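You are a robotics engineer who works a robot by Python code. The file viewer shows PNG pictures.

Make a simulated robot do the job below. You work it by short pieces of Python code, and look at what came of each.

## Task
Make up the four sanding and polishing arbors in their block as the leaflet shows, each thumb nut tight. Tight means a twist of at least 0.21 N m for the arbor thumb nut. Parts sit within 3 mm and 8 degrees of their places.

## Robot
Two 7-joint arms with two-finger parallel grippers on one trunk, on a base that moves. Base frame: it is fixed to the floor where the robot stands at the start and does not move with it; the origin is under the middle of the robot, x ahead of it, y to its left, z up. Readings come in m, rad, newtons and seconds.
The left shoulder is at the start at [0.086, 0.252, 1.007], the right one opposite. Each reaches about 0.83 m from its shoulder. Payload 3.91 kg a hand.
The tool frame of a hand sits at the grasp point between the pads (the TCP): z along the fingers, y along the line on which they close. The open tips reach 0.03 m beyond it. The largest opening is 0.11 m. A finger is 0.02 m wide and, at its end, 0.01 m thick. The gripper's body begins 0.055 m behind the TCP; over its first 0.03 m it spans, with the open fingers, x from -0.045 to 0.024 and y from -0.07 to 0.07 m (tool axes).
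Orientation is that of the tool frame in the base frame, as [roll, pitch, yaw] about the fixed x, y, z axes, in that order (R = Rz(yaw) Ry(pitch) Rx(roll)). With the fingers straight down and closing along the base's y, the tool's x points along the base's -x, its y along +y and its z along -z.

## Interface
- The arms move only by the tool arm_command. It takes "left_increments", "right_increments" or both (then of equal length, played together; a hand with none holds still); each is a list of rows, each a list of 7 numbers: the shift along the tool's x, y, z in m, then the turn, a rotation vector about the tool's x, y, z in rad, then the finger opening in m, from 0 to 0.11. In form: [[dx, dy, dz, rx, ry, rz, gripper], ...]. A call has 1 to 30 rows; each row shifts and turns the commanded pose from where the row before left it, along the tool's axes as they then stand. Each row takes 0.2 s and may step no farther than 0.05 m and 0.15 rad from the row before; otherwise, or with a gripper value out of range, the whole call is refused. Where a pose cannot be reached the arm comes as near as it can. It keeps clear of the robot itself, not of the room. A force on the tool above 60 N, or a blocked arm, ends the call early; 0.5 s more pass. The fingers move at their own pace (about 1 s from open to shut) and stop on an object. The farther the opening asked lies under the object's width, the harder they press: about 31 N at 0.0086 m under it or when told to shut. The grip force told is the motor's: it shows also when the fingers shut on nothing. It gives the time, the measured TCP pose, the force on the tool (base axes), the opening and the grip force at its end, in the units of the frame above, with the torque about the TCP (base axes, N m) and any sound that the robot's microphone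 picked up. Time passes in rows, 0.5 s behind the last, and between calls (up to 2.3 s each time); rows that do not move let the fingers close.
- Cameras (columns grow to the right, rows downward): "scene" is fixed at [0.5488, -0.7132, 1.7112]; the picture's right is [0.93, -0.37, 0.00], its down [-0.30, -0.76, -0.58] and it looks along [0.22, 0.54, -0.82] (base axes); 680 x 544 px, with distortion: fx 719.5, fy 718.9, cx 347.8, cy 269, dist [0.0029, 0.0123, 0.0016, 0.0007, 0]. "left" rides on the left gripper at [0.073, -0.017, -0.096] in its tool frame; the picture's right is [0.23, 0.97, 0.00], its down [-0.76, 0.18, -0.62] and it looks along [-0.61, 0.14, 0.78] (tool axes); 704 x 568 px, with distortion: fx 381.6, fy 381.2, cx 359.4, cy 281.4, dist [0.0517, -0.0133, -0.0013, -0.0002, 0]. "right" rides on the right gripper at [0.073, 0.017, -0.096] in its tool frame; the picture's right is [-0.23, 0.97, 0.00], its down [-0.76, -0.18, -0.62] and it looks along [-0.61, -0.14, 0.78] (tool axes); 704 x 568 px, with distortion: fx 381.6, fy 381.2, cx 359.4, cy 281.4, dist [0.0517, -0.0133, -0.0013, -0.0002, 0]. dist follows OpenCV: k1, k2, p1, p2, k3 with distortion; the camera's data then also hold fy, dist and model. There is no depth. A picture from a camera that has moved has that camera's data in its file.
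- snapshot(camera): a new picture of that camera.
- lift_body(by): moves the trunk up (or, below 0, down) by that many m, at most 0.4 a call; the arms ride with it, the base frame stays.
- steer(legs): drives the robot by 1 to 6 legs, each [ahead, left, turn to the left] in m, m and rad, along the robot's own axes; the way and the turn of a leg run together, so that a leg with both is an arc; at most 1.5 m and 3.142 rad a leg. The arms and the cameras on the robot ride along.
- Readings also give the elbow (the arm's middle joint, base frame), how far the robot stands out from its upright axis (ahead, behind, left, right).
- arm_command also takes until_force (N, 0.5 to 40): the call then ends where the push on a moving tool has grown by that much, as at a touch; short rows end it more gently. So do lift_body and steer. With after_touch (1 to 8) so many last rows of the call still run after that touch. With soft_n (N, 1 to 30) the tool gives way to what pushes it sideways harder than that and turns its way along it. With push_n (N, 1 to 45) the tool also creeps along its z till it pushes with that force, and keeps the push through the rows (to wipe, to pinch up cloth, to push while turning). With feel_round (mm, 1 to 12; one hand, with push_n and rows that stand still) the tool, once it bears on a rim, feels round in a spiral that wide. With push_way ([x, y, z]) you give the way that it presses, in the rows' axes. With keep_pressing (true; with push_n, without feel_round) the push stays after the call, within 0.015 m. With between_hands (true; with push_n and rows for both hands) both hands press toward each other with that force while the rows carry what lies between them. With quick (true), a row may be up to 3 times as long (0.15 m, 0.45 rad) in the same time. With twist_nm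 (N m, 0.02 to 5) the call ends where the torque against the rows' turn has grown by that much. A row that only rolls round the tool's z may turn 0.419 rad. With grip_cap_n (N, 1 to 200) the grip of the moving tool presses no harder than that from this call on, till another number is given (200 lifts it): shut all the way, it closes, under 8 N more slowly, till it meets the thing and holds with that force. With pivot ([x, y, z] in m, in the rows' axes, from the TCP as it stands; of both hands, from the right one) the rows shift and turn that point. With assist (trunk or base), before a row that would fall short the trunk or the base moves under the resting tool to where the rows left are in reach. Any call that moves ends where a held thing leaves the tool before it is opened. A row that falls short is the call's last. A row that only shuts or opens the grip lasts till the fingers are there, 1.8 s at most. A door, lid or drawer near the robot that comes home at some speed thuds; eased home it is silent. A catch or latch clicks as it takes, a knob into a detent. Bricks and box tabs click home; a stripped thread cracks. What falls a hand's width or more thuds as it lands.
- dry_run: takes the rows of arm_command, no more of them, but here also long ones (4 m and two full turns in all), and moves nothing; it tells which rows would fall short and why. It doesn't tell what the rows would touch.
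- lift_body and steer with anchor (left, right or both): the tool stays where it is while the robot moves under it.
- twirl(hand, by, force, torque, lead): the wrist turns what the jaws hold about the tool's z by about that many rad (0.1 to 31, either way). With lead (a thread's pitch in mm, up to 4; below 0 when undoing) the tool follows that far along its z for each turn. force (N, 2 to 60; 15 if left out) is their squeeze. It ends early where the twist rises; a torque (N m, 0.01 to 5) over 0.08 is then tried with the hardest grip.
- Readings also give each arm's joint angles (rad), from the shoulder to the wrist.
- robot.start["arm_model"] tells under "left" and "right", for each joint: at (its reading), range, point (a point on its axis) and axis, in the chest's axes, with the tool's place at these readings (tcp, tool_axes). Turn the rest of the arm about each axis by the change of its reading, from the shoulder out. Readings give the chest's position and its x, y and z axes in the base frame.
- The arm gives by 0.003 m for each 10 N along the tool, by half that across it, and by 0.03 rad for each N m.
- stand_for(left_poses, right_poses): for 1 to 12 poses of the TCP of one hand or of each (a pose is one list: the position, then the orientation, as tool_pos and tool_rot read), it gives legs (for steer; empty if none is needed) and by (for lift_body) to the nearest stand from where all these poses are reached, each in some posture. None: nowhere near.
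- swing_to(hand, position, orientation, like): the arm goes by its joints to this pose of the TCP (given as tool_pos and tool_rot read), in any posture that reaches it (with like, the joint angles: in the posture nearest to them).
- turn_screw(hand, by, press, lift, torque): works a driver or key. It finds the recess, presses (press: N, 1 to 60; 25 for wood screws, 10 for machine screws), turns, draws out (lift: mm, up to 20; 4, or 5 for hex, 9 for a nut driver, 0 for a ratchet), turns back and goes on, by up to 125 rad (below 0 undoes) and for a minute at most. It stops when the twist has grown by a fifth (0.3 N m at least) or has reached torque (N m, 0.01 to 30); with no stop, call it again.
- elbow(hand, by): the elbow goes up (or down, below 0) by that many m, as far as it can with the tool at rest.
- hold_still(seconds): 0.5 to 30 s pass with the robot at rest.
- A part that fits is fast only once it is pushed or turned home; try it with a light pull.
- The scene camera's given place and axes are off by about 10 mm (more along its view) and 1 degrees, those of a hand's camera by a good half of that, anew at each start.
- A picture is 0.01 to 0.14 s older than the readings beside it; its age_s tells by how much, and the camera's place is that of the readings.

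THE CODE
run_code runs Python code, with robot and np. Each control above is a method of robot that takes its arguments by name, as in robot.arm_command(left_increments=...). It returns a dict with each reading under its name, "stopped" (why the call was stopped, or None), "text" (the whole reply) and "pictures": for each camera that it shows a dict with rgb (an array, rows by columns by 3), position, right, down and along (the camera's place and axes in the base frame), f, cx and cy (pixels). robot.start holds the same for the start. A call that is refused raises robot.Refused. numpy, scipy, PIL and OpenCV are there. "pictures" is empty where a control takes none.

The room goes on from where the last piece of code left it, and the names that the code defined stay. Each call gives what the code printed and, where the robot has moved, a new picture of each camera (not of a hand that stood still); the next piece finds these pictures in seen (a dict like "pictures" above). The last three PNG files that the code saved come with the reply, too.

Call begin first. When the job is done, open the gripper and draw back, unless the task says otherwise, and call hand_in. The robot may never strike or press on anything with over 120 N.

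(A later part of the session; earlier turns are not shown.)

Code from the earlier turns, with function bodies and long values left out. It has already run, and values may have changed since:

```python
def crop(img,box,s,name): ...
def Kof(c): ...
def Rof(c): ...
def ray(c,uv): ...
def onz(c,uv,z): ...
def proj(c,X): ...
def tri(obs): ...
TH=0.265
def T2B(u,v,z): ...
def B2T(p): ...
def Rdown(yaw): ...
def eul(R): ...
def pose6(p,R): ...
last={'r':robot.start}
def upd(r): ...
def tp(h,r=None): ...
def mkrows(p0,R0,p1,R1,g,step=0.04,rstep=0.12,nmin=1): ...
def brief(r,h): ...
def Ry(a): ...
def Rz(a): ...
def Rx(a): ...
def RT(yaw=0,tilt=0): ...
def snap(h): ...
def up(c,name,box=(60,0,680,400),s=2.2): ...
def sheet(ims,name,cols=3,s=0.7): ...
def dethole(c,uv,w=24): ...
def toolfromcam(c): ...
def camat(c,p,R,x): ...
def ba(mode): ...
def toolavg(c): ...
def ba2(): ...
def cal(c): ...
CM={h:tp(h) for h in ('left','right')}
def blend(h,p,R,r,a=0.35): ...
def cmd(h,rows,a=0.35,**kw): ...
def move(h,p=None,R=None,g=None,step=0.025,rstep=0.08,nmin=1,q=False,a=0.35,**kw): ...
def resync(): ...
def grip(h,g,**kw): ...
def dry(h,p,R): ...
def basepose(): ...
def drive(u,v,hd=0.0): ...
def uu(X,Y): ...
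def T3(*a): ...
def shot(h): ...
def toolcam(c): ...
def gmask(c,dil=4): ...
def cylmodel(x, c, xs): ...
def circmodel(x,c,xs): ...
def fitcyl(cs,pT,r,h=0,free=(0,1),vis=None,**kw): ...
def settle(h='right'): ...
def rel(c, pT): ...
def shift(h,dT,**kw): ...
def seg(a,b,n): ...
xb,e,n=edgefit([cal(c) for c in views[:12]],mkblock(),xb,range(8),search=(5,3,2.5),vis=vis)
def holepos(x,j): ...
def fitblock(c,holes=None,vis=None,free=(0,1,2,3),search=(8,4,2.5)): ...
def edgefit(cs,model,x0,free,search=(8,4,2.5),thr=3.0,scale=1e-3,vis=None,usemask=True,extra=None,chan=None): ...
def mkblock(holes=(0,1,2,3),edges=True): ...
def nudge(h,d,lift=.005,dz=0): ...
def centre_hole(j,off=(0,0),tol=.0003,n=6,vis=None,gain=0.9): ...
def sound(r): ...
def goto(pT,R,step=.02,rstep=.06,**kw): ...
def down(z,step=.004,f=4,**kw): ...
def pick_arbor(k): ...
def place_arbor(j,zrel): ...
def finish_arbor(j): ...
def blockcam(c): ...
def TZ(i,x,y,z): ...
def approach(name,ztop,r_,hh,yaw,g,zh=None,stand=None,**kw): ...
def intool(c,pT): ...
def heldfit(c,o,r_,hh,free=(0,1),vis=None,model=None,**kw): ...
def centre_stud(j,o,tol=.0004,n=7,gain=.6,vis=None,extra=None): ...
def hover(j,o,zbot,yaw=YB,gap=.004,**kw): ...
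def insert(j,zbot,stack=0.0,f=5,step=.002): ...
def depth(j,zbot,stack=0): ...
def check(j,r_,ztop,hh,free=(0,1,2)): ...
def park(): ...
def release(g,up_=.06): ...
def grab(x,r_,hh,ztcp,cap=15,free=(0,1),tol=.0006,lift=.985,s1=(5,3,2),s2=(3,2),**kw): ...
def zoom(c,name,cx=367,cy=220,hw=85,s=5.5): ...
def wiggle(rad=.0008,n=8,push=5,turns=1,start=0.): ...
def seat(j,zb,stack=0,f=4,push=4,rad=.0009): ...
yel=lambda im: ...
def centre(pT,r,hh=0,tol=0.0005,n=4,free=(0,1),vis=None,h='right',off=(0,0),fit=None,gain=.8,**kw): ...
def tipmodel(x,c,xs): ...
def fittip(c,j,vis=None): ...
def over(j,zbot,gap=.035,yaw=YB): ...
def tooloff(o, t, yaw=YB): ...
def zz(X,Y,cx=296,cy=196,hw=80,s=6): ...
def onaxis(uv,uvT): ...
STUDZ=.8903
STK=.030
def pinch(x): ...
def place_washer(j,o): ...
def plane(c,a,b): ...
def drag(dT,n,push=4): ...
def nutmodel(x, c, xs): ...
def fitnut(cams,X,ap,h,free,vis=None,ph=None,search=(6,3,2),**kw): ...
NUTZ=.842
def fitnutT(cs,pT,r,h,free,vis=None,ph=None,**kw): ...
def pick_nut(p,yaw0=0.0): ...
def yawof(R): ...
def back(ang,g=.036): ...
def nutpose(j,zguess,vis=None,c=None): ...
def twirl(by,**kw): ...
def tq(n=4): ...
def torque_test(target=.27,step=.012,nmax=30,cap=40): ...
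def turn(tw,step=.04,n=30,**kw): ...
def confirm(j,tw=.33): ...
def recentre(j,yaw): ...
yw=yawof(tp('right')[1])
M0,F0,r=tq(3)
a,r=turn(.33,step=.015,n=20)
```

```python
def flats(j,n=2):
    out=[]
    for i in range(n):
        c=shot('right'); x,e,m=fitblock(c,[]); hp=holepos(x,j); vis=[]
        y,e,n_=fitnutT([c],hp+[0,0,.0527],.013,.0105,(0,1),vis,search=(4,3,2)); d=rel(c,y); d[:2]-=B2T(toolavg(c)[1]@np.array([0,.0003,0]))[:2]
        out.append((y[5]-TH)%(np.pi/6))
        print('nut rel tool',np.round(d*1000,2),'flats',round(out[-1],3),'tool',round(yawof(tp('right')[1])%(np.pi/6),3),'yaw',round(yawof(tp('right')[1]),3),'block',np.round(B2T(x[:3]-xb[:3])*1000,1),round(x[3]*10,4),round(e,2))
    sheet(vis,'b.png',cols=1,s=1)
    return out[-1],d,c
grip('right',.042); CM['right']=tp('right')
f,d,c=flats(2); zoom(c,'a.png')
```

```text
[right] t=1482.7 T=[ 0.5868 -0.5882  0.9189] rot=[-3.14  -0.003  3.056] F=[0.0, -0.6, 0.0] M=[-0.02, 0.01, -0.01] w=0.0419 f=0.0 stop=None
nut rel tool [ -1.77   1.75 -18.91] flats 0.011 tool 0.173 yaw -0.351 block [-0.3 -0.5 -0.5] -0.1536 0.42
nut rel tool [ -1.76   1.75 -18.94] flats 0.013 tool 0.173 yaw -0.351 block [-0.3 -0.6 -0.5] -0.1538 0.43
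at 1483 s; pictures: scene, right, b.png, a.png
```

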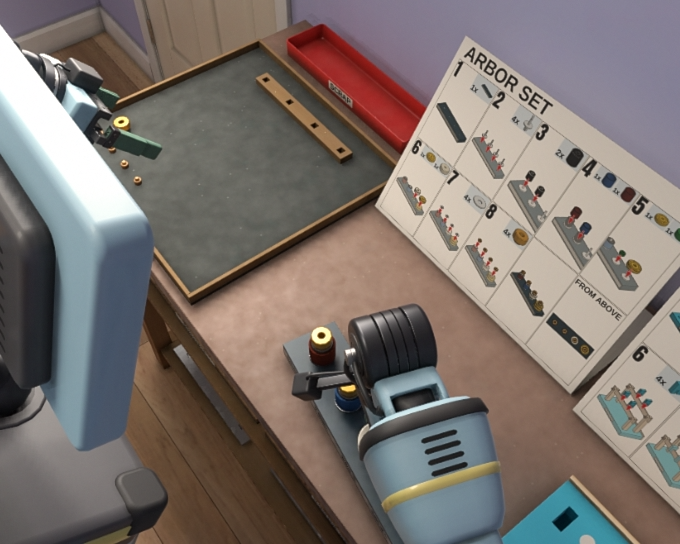

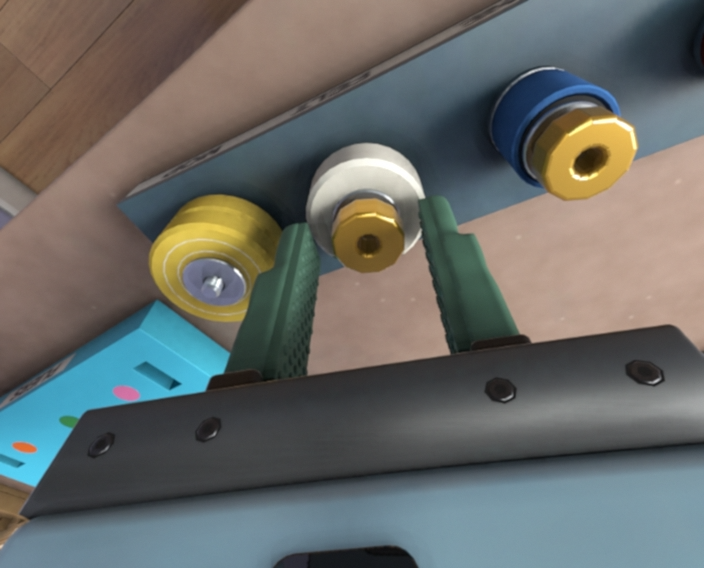

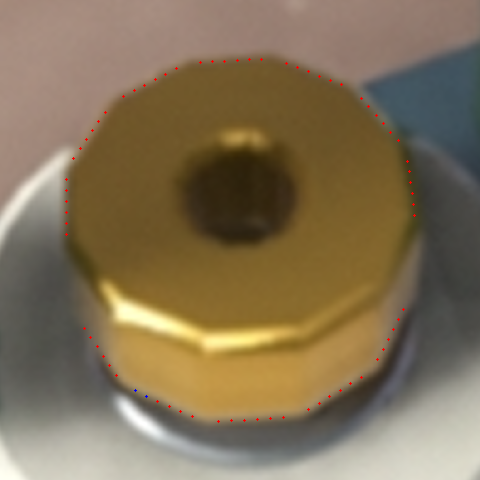

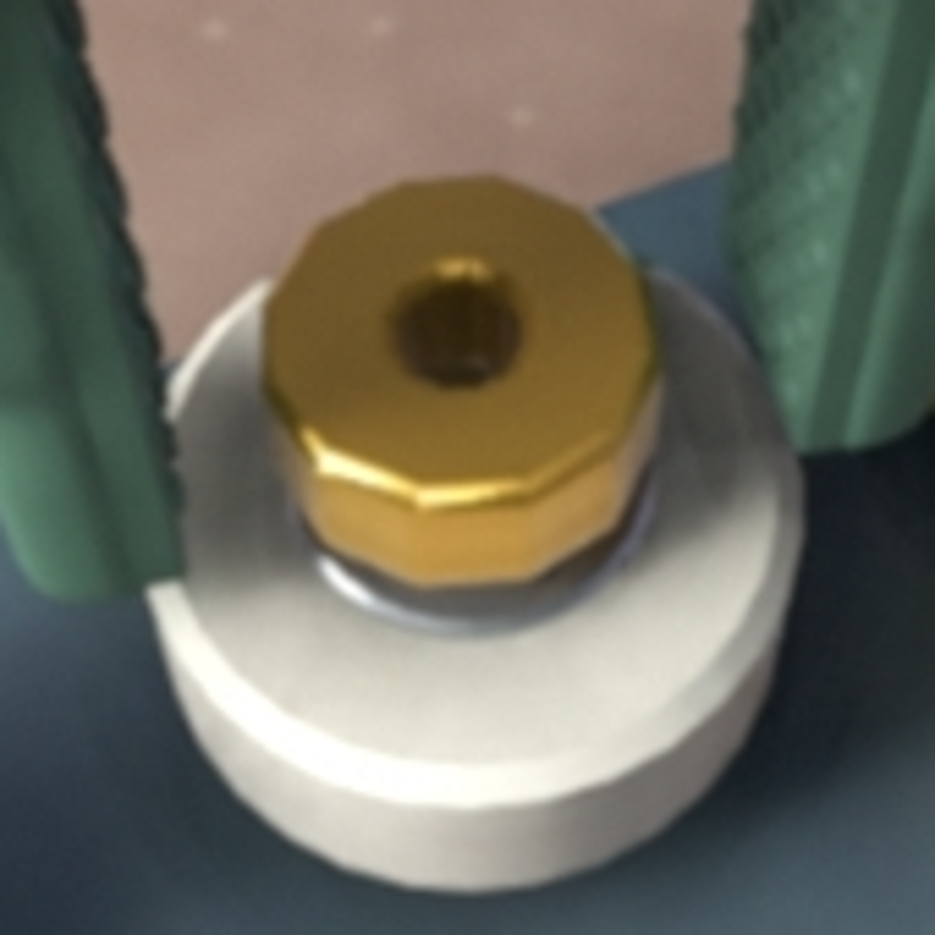

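```python
def align(j,yaw0=0.0):
    f,d,c=flats(j,1)
    yaw=yaw0+((f+.02-yaw0+np.pi/12)%(np.pi/6)-np.pi/12)
    p,R=tp('right'); CM['right']=(p,R); pT=B2T(p)
    move('right',T2B(pT[0]+d[0]*.7,pT[1]+d[1]*.7,.920),RT(yaw,0),rstep=.1,q=True)
    for i in range(4):
        f,d,c=flats(j,1)
        if np.hypot(d[0],d[1])<.0008 or i==3: break
        nudge('right',d*.5,lift=.003)
    return f
def test(j,tw,step=.02,n=20):
    f0=align(j)
    r=grip('right',0.0,grip_cap_n=200); M0,F0,r=tq(2); print('  pre',M0,F0)
    a,r=turn(tw,step=step,n=n)
    grip('right',.042); CM['right']=tp('right')
    f1,d,c=flats(j,1); dn=(f0-f1+.1)%(np.pi/6)-.1; print('== limit',tw,'offset',round(M0[2],3),'tool turned',round(a,3),'nut turned',round(dn,3),'stopped',bool(r['stopped']))
    return dn
test(2,.24)
```

```text
nut rel tool [ -1.79   1.73 -18.9 ] flats 0.001 tool 0.173 yaw -0.351 block [-0.3 -0.5 -0.5] -0.1535 0.41
nut rel tool [  0.67  -0.21 -21.04] flats 0.005 tool 0.024 yaw 0.024 block [ 0.   0.3 -0.9] -0.1528 0.3
[right] t=1484.5 T=[ 0.584  -0.5856  0.9214] rot=[-3.137  0.006 -2.853] F=[0.2, 0.1, 0.6] M=[-0.04, -0.03, 0.02] w=0.0265 f=30.7 stop=None
  pre [ 0.005 -0.03   0.   ] [ 0.45  -0.415  0.21 ]
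  >> ['stopped in row 7 (right hand): the torque grew by the amount asked; the commanded pose is now the measured one']
limit 0.24 turned 0.102 M [-0.03, -0.07, 0.14] F [0.1, -0.2, 0.0] w 0.0265 z 0.9215
[right] t=1489.0 T=[ 0.584  -0.5856  0.9215] rot=[-3.137 -0.001 -2.955] F=[0.3, 0.0, 0.5] M=[0.01, 0.0, 0.0] w=0.0422 f=0.1 stop=None
nut rel tool [  0.93  -0.17 -21.04] flats 0.466 tool 0.445 yaw -0.078 block [-0.1  0.4  0.3] -0.1541 0.29
== limit 0.24 offset 0.0 tool turned 0.102 nut turned 0.063 stopped True
at 1489 s; pictures: scene, right, b.png
```

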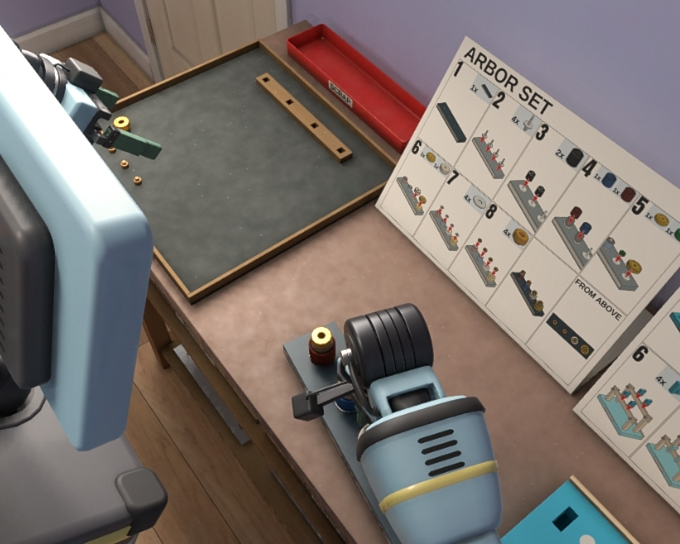

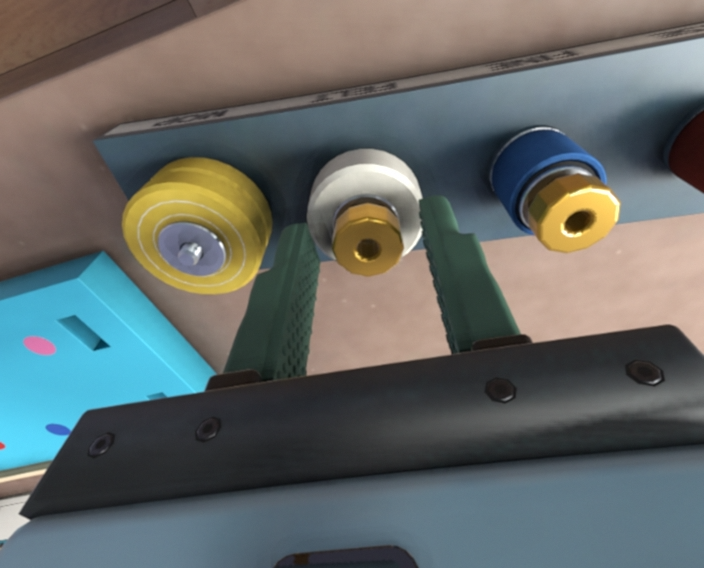

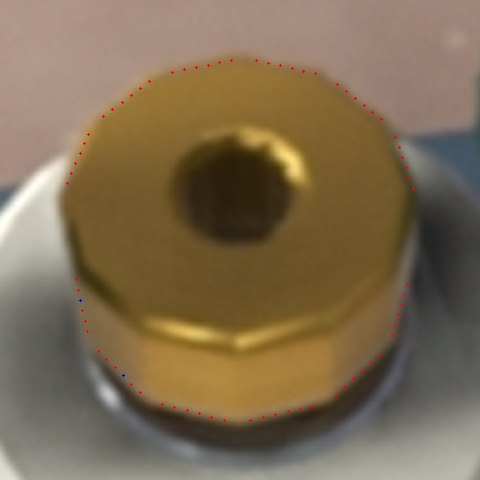

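```python
def align(j,yaw0=0.0,off=0.0):
    f,d,c=flats(j,1)
    yaw=yaw0+((f+off-yaw0+np.pi/12)%(np.pi/6)-np.pi/12)
    p,R=tp('right'); CM['right']=(p,R); pT=B2T(p)
    move('right',T2B(pT[0]+d[0]*.7,pT[1]+d[1]*.7,.920),RT(yaw,0),rstep=.1,q=True)
    for i in range(4):
        f,d,c=flats(j,1)
        if np.hypot(d[0],d[1])<.001 or i==3: break
        nudge('right',d*.5,lift=.003)
    return f
test(2,.24); test(2,.32)
```

```text
nut rel tool [  0.9   -0.16 -20.99] flats 0.464 tool 0.445 yaw -0.078 block [-0.1  0.4  0.3] -0.1541 0.3
nut rel tool [ -1.24  -0.02 -18.91] flats 0.479 tool 0.463 yaw -0.06 block [0.5 0.1 0.6] -0.1499 0.2
nut rel tool [ -0.11  -0.72 -20.05] flats 0.469 tool 0.463 yaw -0.06 block [-0.9 -0.2 -1.1] -0.1517 0.29
[right] t=1491.2 T=[ 0.5832 -0.5868  0.9192] rot=[ 3.139  0.005 -2.937] F=[0.4, 0.0, 0.7] M=[-0.03, 0.0, 0.0] w=0.0265 f=31.4 stop=None
  pre [-0.045  0.015  0.03 ] [-0.62 -0.4   0.  ]
  >> ['stopped in row 4 (right hand): the torque grew by the amount asked; the commanded pose is now the measured one']
limit 0.24 turned 0.051 M [0.04, 0.03, 0.12] F [0.0, -0.6, 0.3] w 0.0265 z 0.9192
[right] t=1494.1 T=[ 0.5831 -0.5866  0.9191] rot=[ 3.138  0.005 -2.989] F=[-0.1, 0.4, -0.9] M=[-0.01, 0.01, -0.04] w=0.0425 f=0.2 stop=None
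nut rel tool [  0.62  -0.17 -19.48] flats 0.453 tool 0.411 yaw -0.112 block [-0.7 -0.6 -0.6] -0.1542 0.37
== limit 0.24 offset 0.03 tool turned 0.051 nut turned 0.016 stopped True
nut rel tool [  0.62  -0.16 -19.48] flats 0.453 tool 0.411 yaw -0.112 block [-0.7 -0.7 -0.6] -0.1543 0.38
nut rel tool [ -0.71   0.58 -19.71] flats 0.463 tool 0.451 yaw -0.072 block [-0.  -0.1  0.7] -0.1497 0.19
[right] t=1495.3 T=[ 0.5839 -0.5866  0.9213] rot=[-3.14   0.005 -2.947] F=[0.9, 0.2, 0.3] M=[0.0, -0.01, 0.01] w=0.0264 f=30.9 stop=None
  pre [0.005 0.005 0.005] [-0.09   0.66   0.185]
  >> ['stopped in row 8 (right hand): the torque grew by the amount asked; the commanded pose is now the measured one']
limit 0.32 turned 0.121 M [0.03, 0.06, 0.2] F [1.3, 0.3, -0.4] w 0.0265 z 0.9212
[right] t=1499.7 T=[ 0.5839 -0.5862  0.9211] rot=[-3.14   0.    -3.072] F=[-0.9, 0.4, -0.3] M=[-0.06, -0.03, 0.02] w=0.0424 f=0.1 stop=None
nut rel tool [  0.1   -0.02 -20.45] flats 0.403 tool 0.328 yaw -0.195 block [ 0.3 -0.  -0.1] -0.1529 0.28
== limit 0.32 offset 0.005 tool turned 0.121 nut turned 0.06 stopped True
at 1500 s; pictures: scene, right, b.png
```

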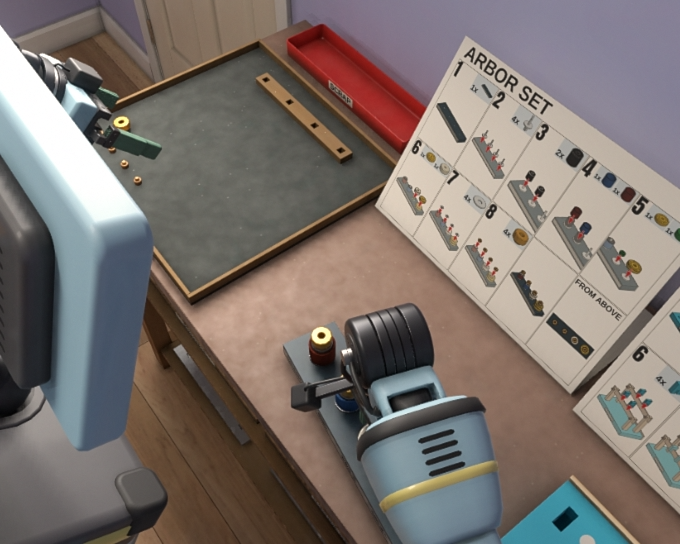

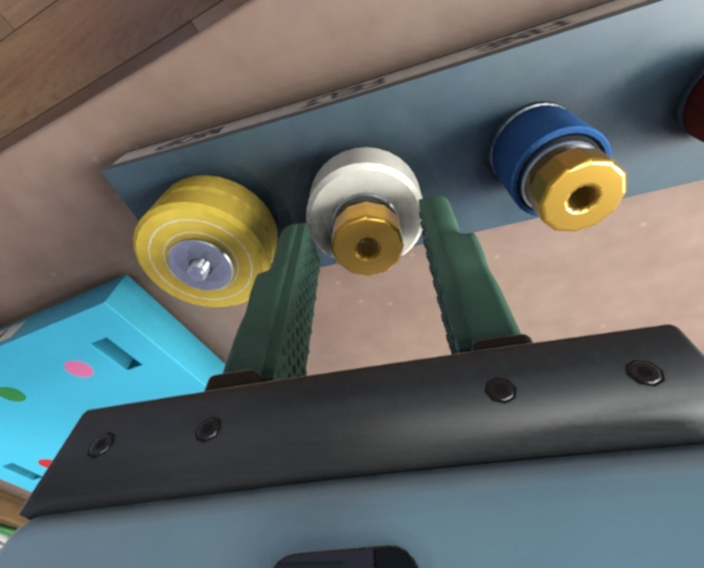

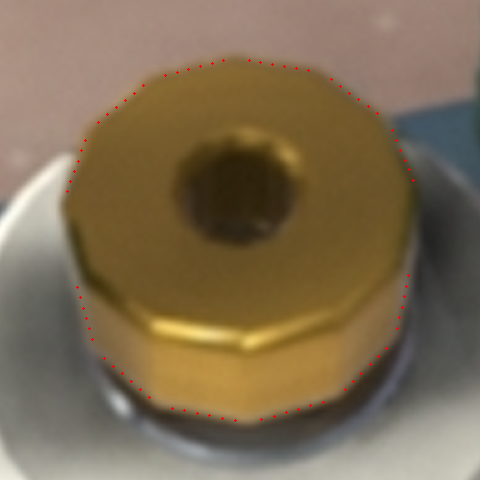

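```python
test(2,.36,step=.02,n=14)
shift('right',(0,0,.065),step=.008,until_force=6)
park()
drive(.13,.34)
goto((.596,.147,.985),RT(0,0),g=.042)
c=shot('right')
x,e,n=fitnutT([c],(.596,.147,NUTZ),.013,.0105,(0,1),search=(10,5,2),chan=yel); print(x,e,n)
```

```text
nut rel tool [  0.13  -0.02 -20.49] flats 0.403 tool 0.328 yaw -0.195 block [ 0.3 -0.1 -0.1] -0.153 0.33
nut rel tool [  0.48  -0.41 -19.33] flats 0.393 tool 0.402 yaw -0.121 block [-0.9 -0.1  0.3] -0.1533 0.29
[right] t=1500.9 T=[ 0.5835 -0.5864  0.9194] rot=[-3.14   0.    -2.998] F=[-0.4, -0.2, 1.0] M=[0.01, -0.01, 0.02] w=0.0264 f=30.8 stop=None
  pre [0.02  0.005 0.01 ] [ 0.095 -0.35   0.275]
  >> ['stopped in row 14 (right hand): the torque grew by the amount asked; the commanded pose is now the measured one']
limit 0.36 turned 0.252 M [-0.06, 0.08, 0.22] F [-0.1, 0.0, 0.1] w 0.0265 z 0.92
[right] t=1507.8 T=[ 0.5838 -0.5861  0.92  ] rot=[-3.139  0.     3.027] F=[0.2, 0.4, 0.7] M=[0.01, 0.01, -0.01] w=0.0425 f=0.0 stop=None
nut rel tool [  0.43   0.08 -19.62] flats 0.229 tool 0.144 yaw -0.38 block [-0.4 -0.6  0. ] -0.1511 0.37
== limit 0.36 offset 0.01 tool turned 0.252 nut turned 0.164 stopped True
[right] t=1510.9 T=[ 0.5852 -0.586   0.9845] rot=[-3.139 -0.002  3.027] F=[0.0, 1.2, -0.3] M=[0.01, 0.0, 0.0] w=0.0425 f=0.0 stop=None
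base (array([0.127 , 0.3264]), 0.278) None
[right] t=1520.0 T=[0.5975 0.1467 0.9841] rot=[ 3.139  0.002 -2.876] F=[0.5, -0.4, -1.0] M=[0.03, -0.01, 0.03] w=0.0425 f=0.1 stop=None
[ 0.5957  0.1491  0.842   0.013   0.0105 -0.3682] 0.36 72
at 1520 s; pictures: scene, right, left, b.png
```

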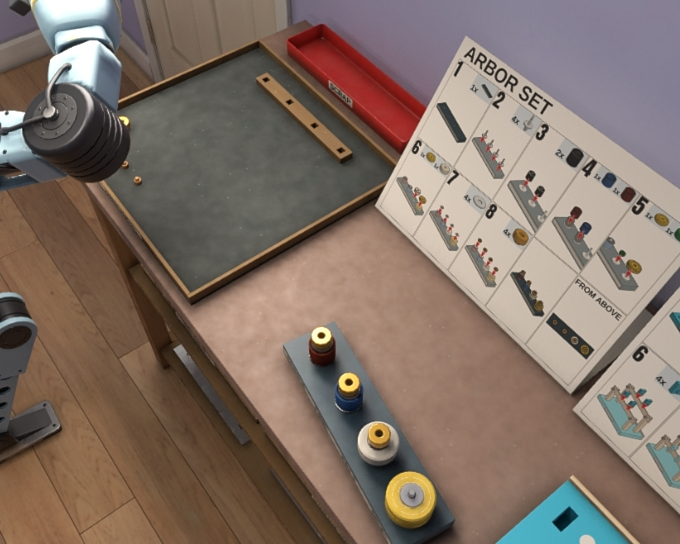

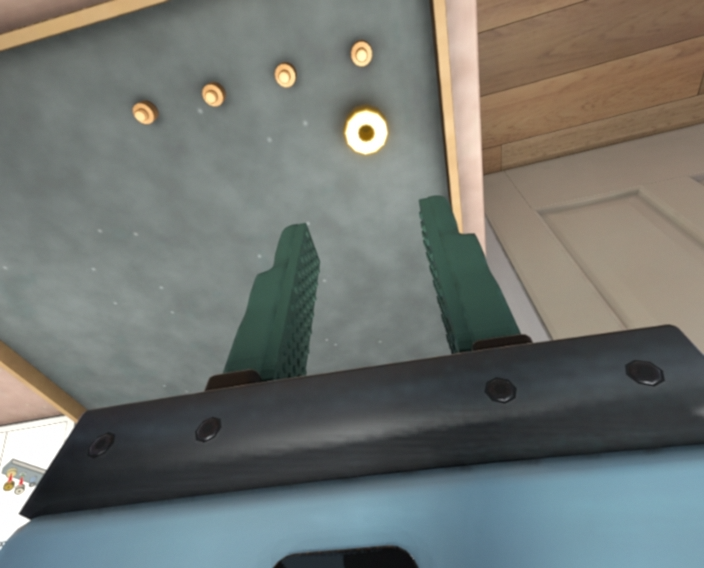

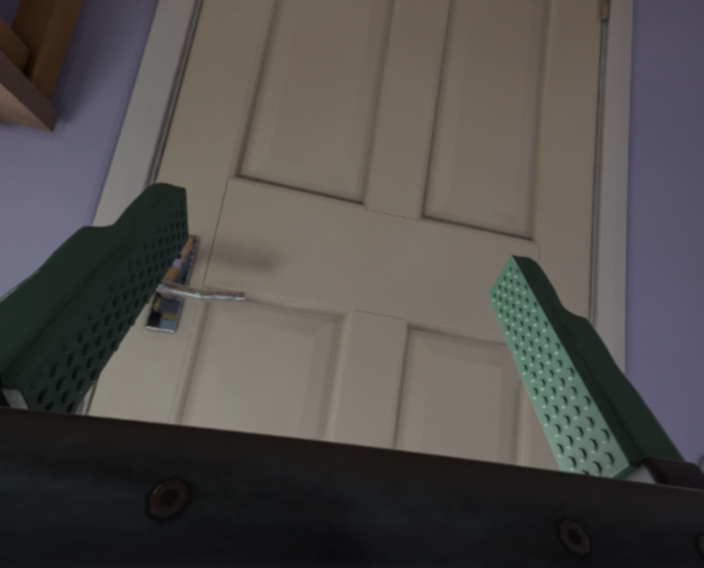

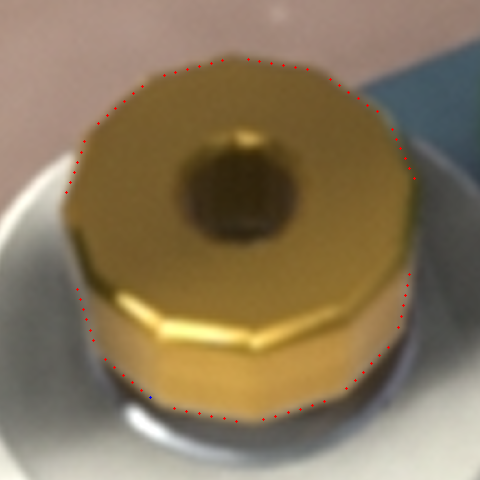

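```python
o2=pick_nut((.5957,.149),-.15); zb=o2[2]+.017; print(o2,zb)
```

```text
[0.5945 0.149  0.842  0.013  0.0105 0.3348] 0.39 69
yaw 0.06983997124322003
[right] t=1525.6 T=[0.5946 0.1484 0.8601] rot=[ 3.141  0.    -2.807] F=[-0.1, 0.2, 0.0] M=[0.01, 0.0, 0.04] w=0.0425 f=0.2 stop=None
  seen [0.5958 0.1486 0.842  0.013 ] 0.39 72 rel mm [  1.39   0.27 -18.62]
  seen [0.5951 0.149  0.842  0.013 ] 0.43 72 rel mm [  1.99   0.73 -18.11]
  seen [0.5938 0.1487 0.842  0.013 ] 0.44 72 rel mm [ -0.55  -0.19 -18.31]
before [ 0.5514 -0.1866 18.3131]
[right] t=1529.0 T=[0.5942 0.1487 0.8605] rot=[ 3.141  0.    -2.807] F=[-0.4, 1.6, 0.1] M=[0.0, -0.02, 0.0] w=0.0267 f=17.6 stop=None
[right] t=1530.8 T=[0.597  0.1478 0.8804] rot=[ 3.141  0.    -2.807] F=[-0.1, 0.4, -1.0] M=[0.03, -0.03, -0.01] w=0.0267 f=17.5 stop=None
held [-0.1243  0.2941 18.3131] -0.00679667242071437 0.26055709784441006 43
[-0.0001  0.0003  0.0183] 0.035313082319507375
at 1531 s; pictures: scene, right, a.png
```

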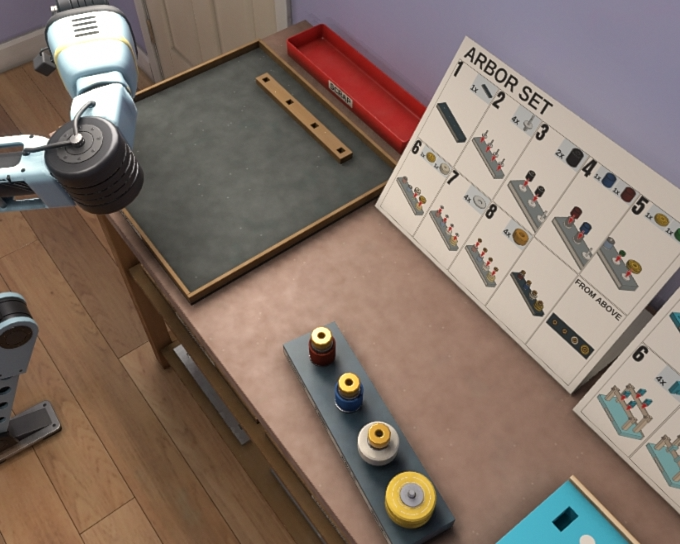

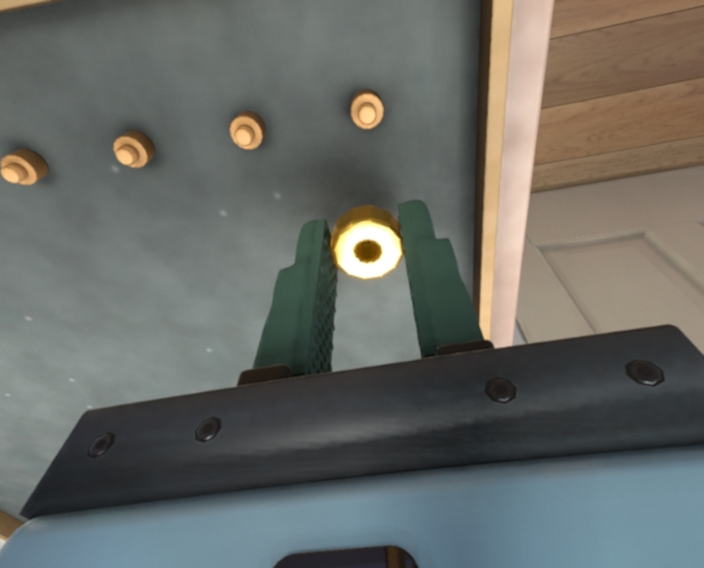

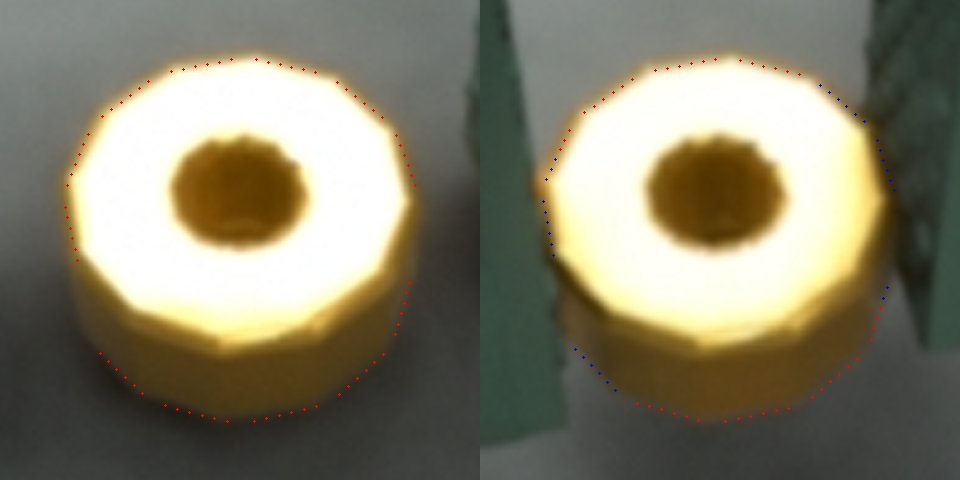

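```python
j=3
t,c=over(j,zb,gap=.04)
x,e,m=fitblock(c,[]); print(B2T(x[:3]),x[3]*10,e,m)
```

```text
base (array([ 0.1028, -0.4728]), 0.251) None
[right] t=1543.9 T=[ 0.5755 -0.6605  0.9662] rot=[ 3.139 -0.002 -3.031] F=[0.2, 0.3, -0.4] M=[-0.02, 0.01, 0.03] w=0.0267 f=17.8 stop=None
tip rel. hole mm [-0.24  0.46 41.8 ] (0.07, 40)
[ 0.5925 -0.5501  0.8465] -0.15307342926370293 0.08131335333840148 78
at 1544 s; pictures: scene, right, left, b.png
```

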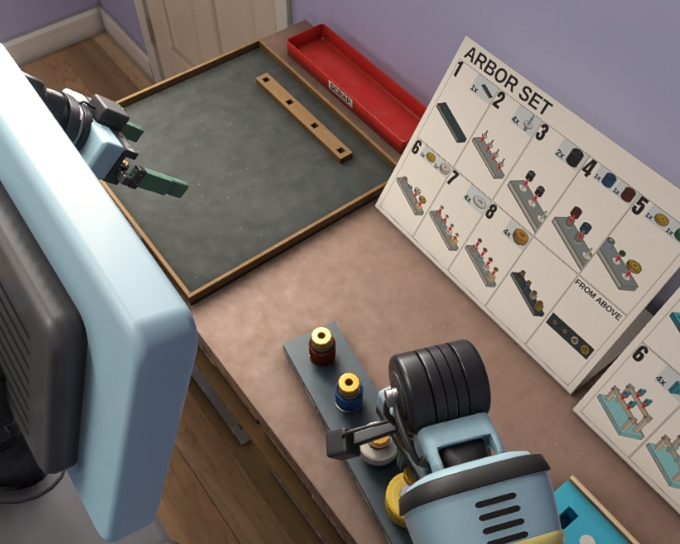

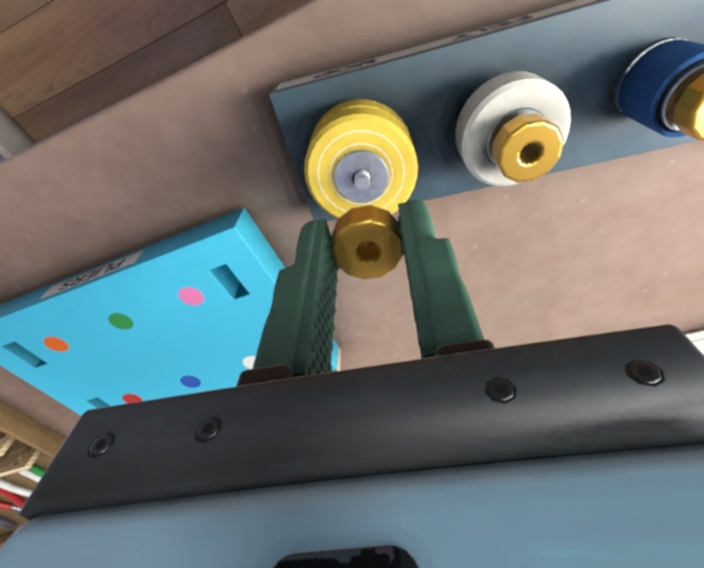

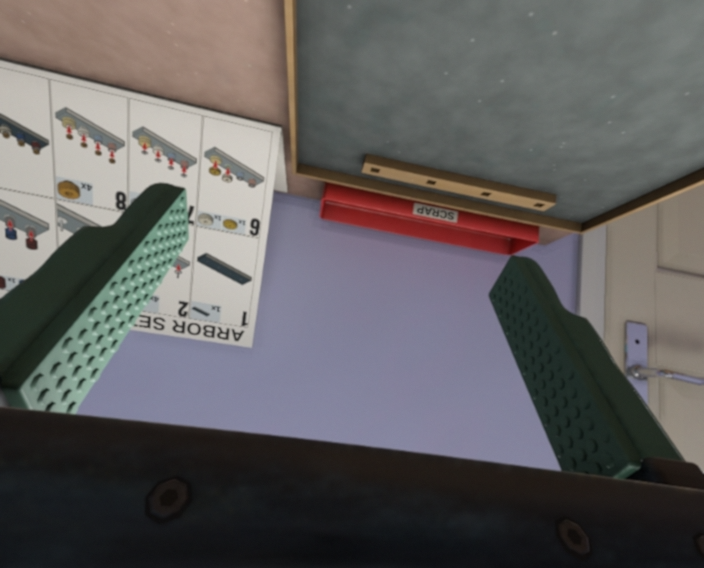

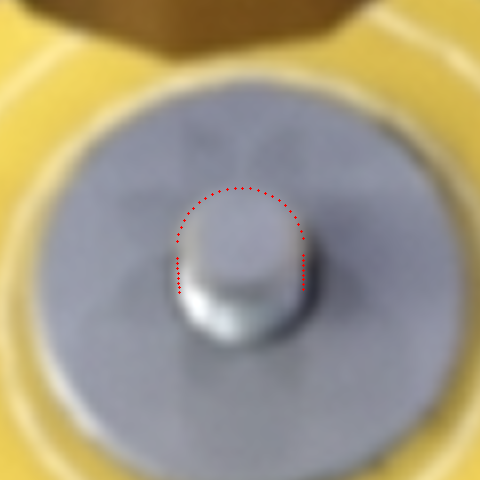

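```python
oo=tooloff([o2[0],.0003,zb],t*np.array([.7,.7,1]))
down(STUDZ+.003+zb,step=.003)
centre_stud(j,oo,tol=.00045,n=8)
r=down(STUDZ-.006+zb,step=.001,f=3,a=0)
gap,c=depth(j,zb,STK+.002)
r=cmd('right',[[0,0,0,0,0,0,0.0]]*5,push_n=4); brief(r,'right'); sound(r)
gap,c=depth(j,zb,STK+.002); zoom(c,'a.png')
```

```text
[right] t=1547.0 T=[ 0.5746 -0.6601  0.9282] rot=[ 3.139 -0.002 -3.031] F=[0.3, -0.1, -0.7] M=[0.02, 0.02, 0.0] w=0.0267 f=17.1 stop=None
  stud [ 0.5747 -0.6627  0.8455] yaw -0.1537 0.12 63 rel mm [ -0.83  -2.19 -81.86]
  stud [ 0.5748 -0.6621  0.8455] yaw -0.1533 0.11 62 rel mm [  0.    -0.25 -81.78]
[right] t=1550.0 T=[ 0.5735 -0.6608  0.9233] rot=[ 3.138 -0.002 -3.031] F=[-0.5, 0.4, 0.6] M=[0.05, -0.01, 0.01] w=0.0267 f=17.7 stop=stopped in row 7 (right hand): the force on the tool changed by as much as was asked; the commanded pose now lies on the row's line, as far along as the tool got
rel [  0.2919   0.02   -76.0081] gap mm 5.0 block moved [-0.3 -0.3 -0.5]
[right] t=1551.2 T=[ 0.5737 -0.661   0.9233] rot=[ 3.136 -0.004 -3.031] F=[-2.6, 0.6, 2.7] M=[0.04, 0.11, 0.05] w=0.0267 f=17.5 stop=None
rel [  0.132    0.0851 -76.1612] gap mm 5.1 block moved [ 0.1 -0.8 -0.5]
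at 1551 s; pictures: scene, right, a.png
```

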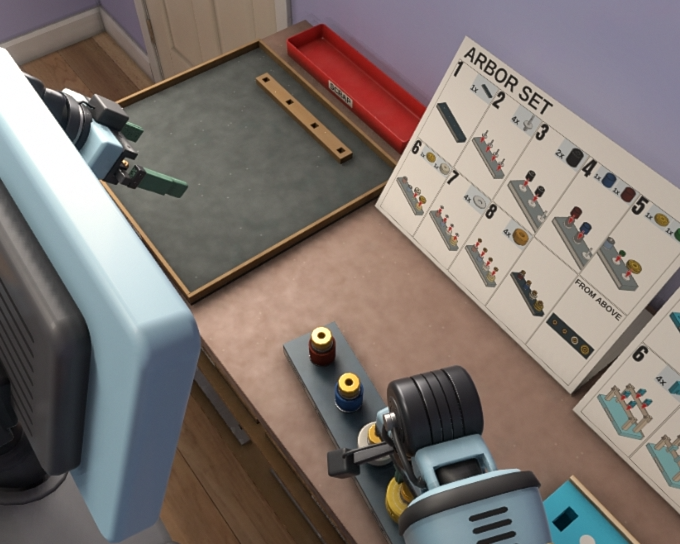

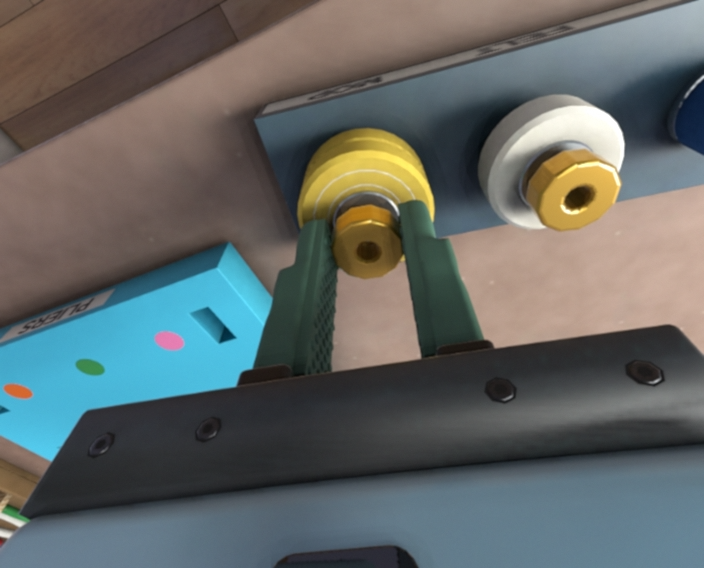

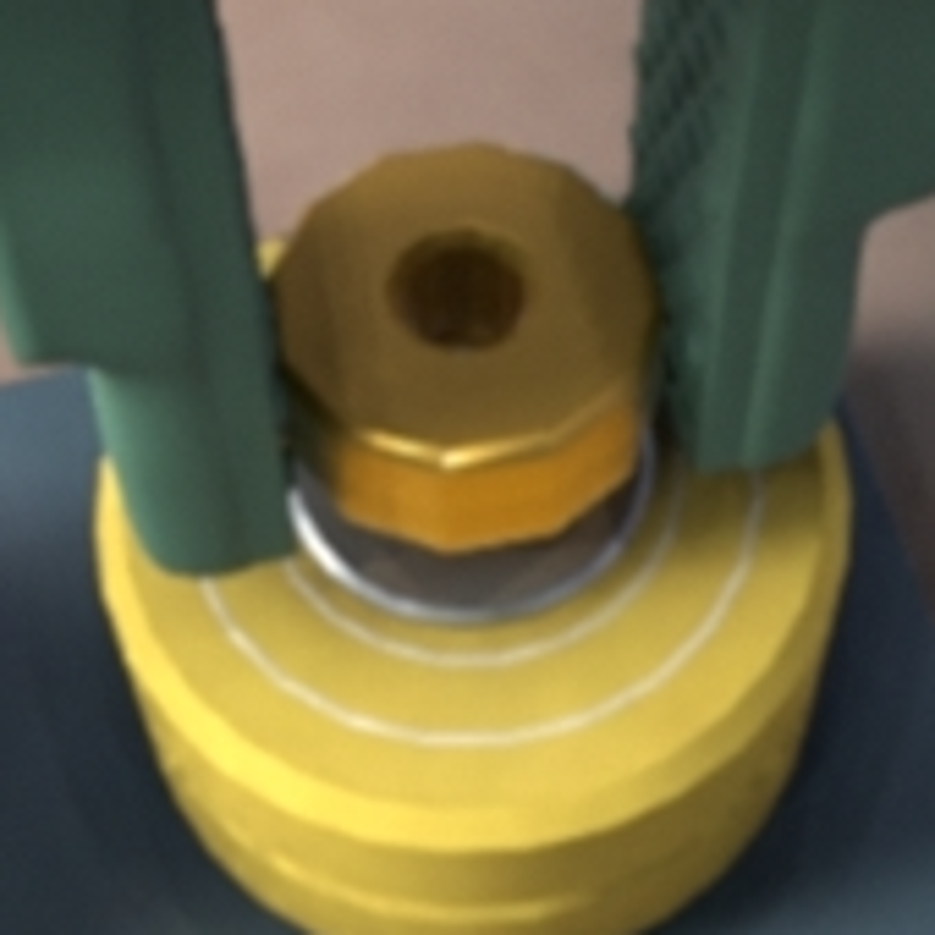

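```python
r=cmd('right',[[0,0,0,0,0,0,0.0]]*3+[[0,0,0,0,0,0.25,0.0]]*18,push_n=4,twist_nm=0.15); brief(r,'right'); sound(r)
print(yawof(tp('right')[1]))
assert not r['stopped']
shift('right',(0,0,.001),a=0); grip('right',.036); r=back(4.712); brief(r,'right')
vis=[]; y,hp,c=nutpose(j,.058,vis); zoom(c,'a.png'); sheet(vis,'b.png',cols=1,s=1)
```

```text
[right] t=1555.9 T=[ 0.5752 -0.6628  0.9229] rot=[-3.14   0.003 -1.25 ] F=[-0.3, -0.5, 3.3] M=[0.01, 0.02, 0.04] w=0.0266 f=17.6 stop=None
1.6265926535897934
[right] t=1556.2 T=[ 0.5752 -0.6628  0.9229] rot=[-3.14   0.003 -1.25 ] F=[0.0, 0.1, 0.0] M=[0.05, 0.02, -0.03] w=0.0266 f=17.8 stop=None
[right] t=1556.8 T=[ 0.5752 -0.6629  0.9228] rot=[-3.14   0.004 -1.25 ] F=[0.0, 0.1, 0.0] M=[0.0, 0.02, -0.01] w=0.0355 f=0.0 stop=None
[right] t=1560.1 T=[ 0.5759 -0.661   0.9229] rot=[-3.141 -0.003 -2.815] F=[1.1, 0.5, -0.3] M=[0.01, -0.02, -0.02] w=0.0355 f=0.0 stop=None
nut rel. hole mm [-1.9  0.4 58.1] flats 0.009 0.17 63 | rel. tool [ -3.1  -0.2 -17.2] block [ 0.3 -0.9 -0.1] -0.1536
at 1560 s; pictures: scene, right, a.png, b.png
```

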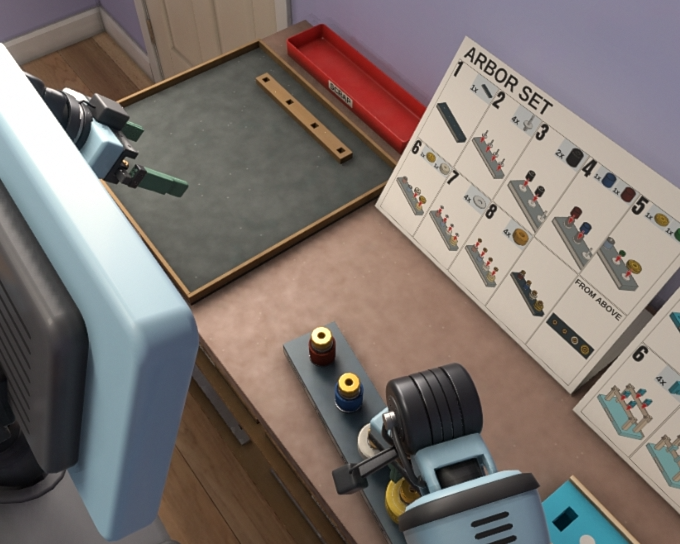

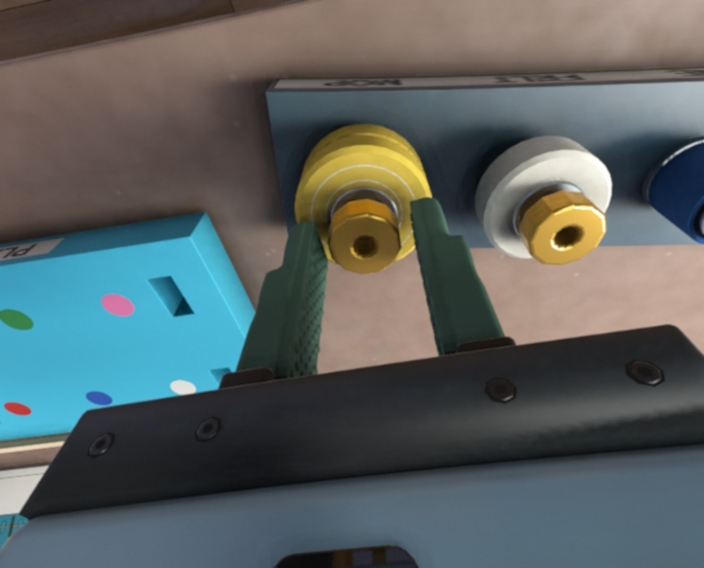

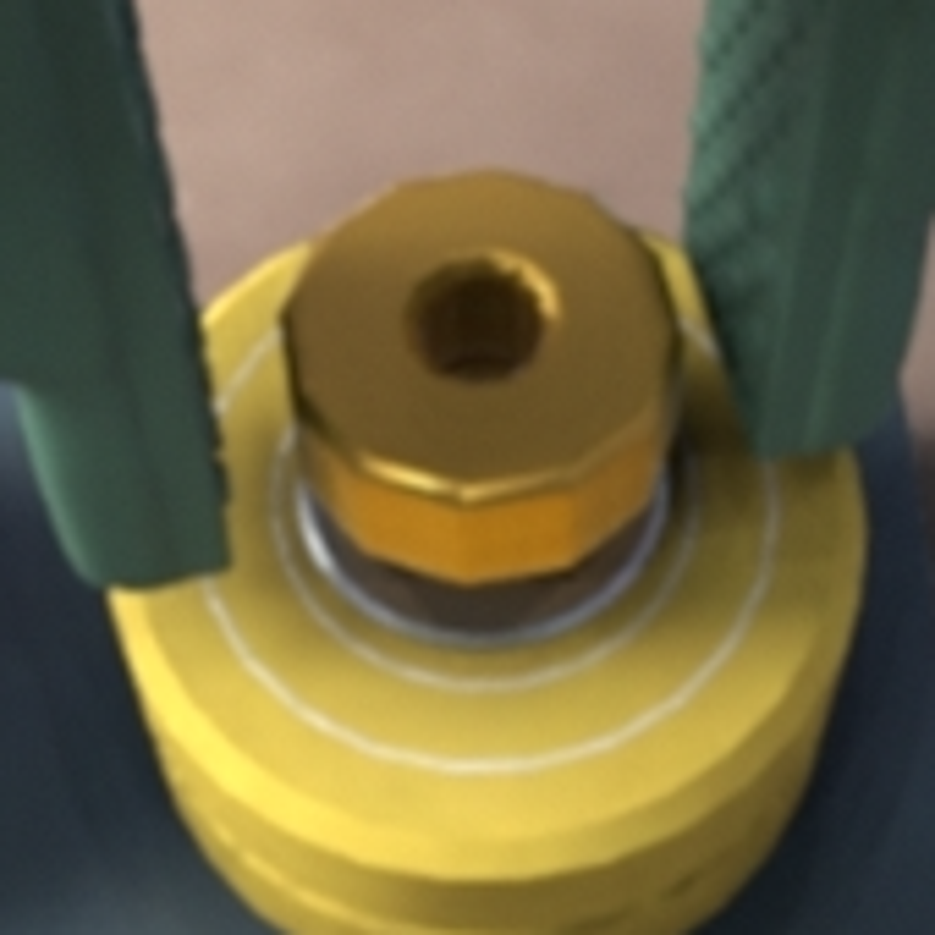

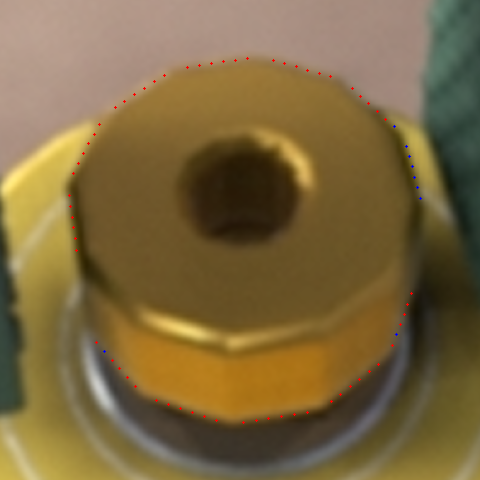

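```python
nudge('right',np.array([-.0010,-.0009,0]),lift=.003)
y,hp,c=nutpose(j,.058); brief(last['r'],'right')
r=twirl(31,force=15,torque=0.28,lead=1.25)
print(yawof(tp('right')[1]), r['right_joint angles'])
```

```text
nut rel. hole mm [-1.8  0.3 57.8] flats 0.008 0.18 69 | rel. tool [ -1.2   1.6 -17.3] block [ 0.3 -0.2 -0.8] -0.1537
[right] t=1561.3 T=[ 0.5738 -0.6628  0.9219] rot=[-3.14   0.    -2.819] F=[0.0, 0.2, -0.3] M=[0.01, -0.01, -0.01] w=0.0355 f=0.0 stop=None
[right] t=1619.3 T=[ 0.5737 -0.6613  0.919 ] rot=[-3.133  0.009 -1.253] F=[-0.6, -0.4, 0.0] M=[0.02, 0.05, -0.02] w=0.0415 f=0.1 stop=None
  >> ['fingers rolled: 20.42', 'strokes: 7']
1.6235926535897933 [2.005, 0.674, -1.031, 1.972, -1.543, 2.005, 2.772]
at 1619 s; pictures: scene, right
```

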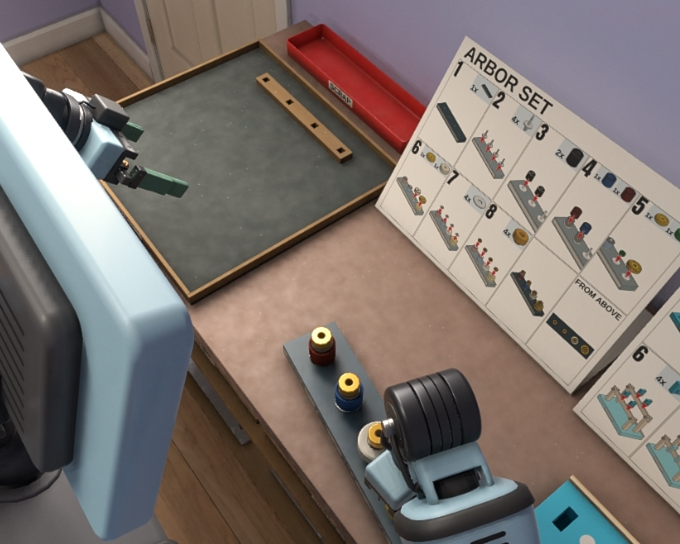

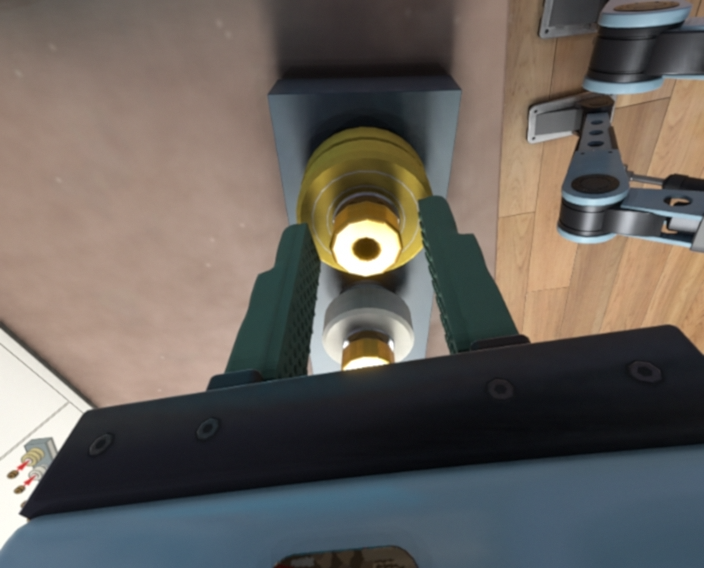

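```python
r=back(4.712,g=.042); brief(r,'right')
align(3)
r=twirl(12,force=15,torque=0.28,lead=1.25)
print(yawof(tp('right')[1]), r['right_joint angles'])
```

```text
[right] t=1622.6 T=[ 0.5737 -0.6618  0.9194] rot=[ 3.129  0.008 -2.823] F=[0.9, 0.0, 0.5] M=[0.0, 0.02, 0.02] w=0.0415 f=0.0 stop=None
nut rel tool [ -0.65   0.75 -18.63] flats 0.07 tool 0.054 yaw 0.054 block [-0.6 -0.7  0.5] -0.1493 0.26
nut rel tool [ -0.03  -0.52 -20.35] flats 0.077 tool 0.066 yaw 0.066 block [-0.3 -0.6 -0.5] -0.1487 0.53
[right] t=1666.7 T=[ 0.5735 -0.6618  0.9187] rot=[ 3.138 -0.003  0.908] F=[0.7, 0.2, -1.0] M=[0.0, -0.02, -0.01] w=0.0415 f=0.0 stop=None
  >> ['fingers rolled: 12.008', 'strokes: 5']
-2.4985926535897933 [1.998, 0.668, -1.033, 1.969, -1.55, 2.016, 0.609]
at 1667 s; pictures: scene, right, b.png
```

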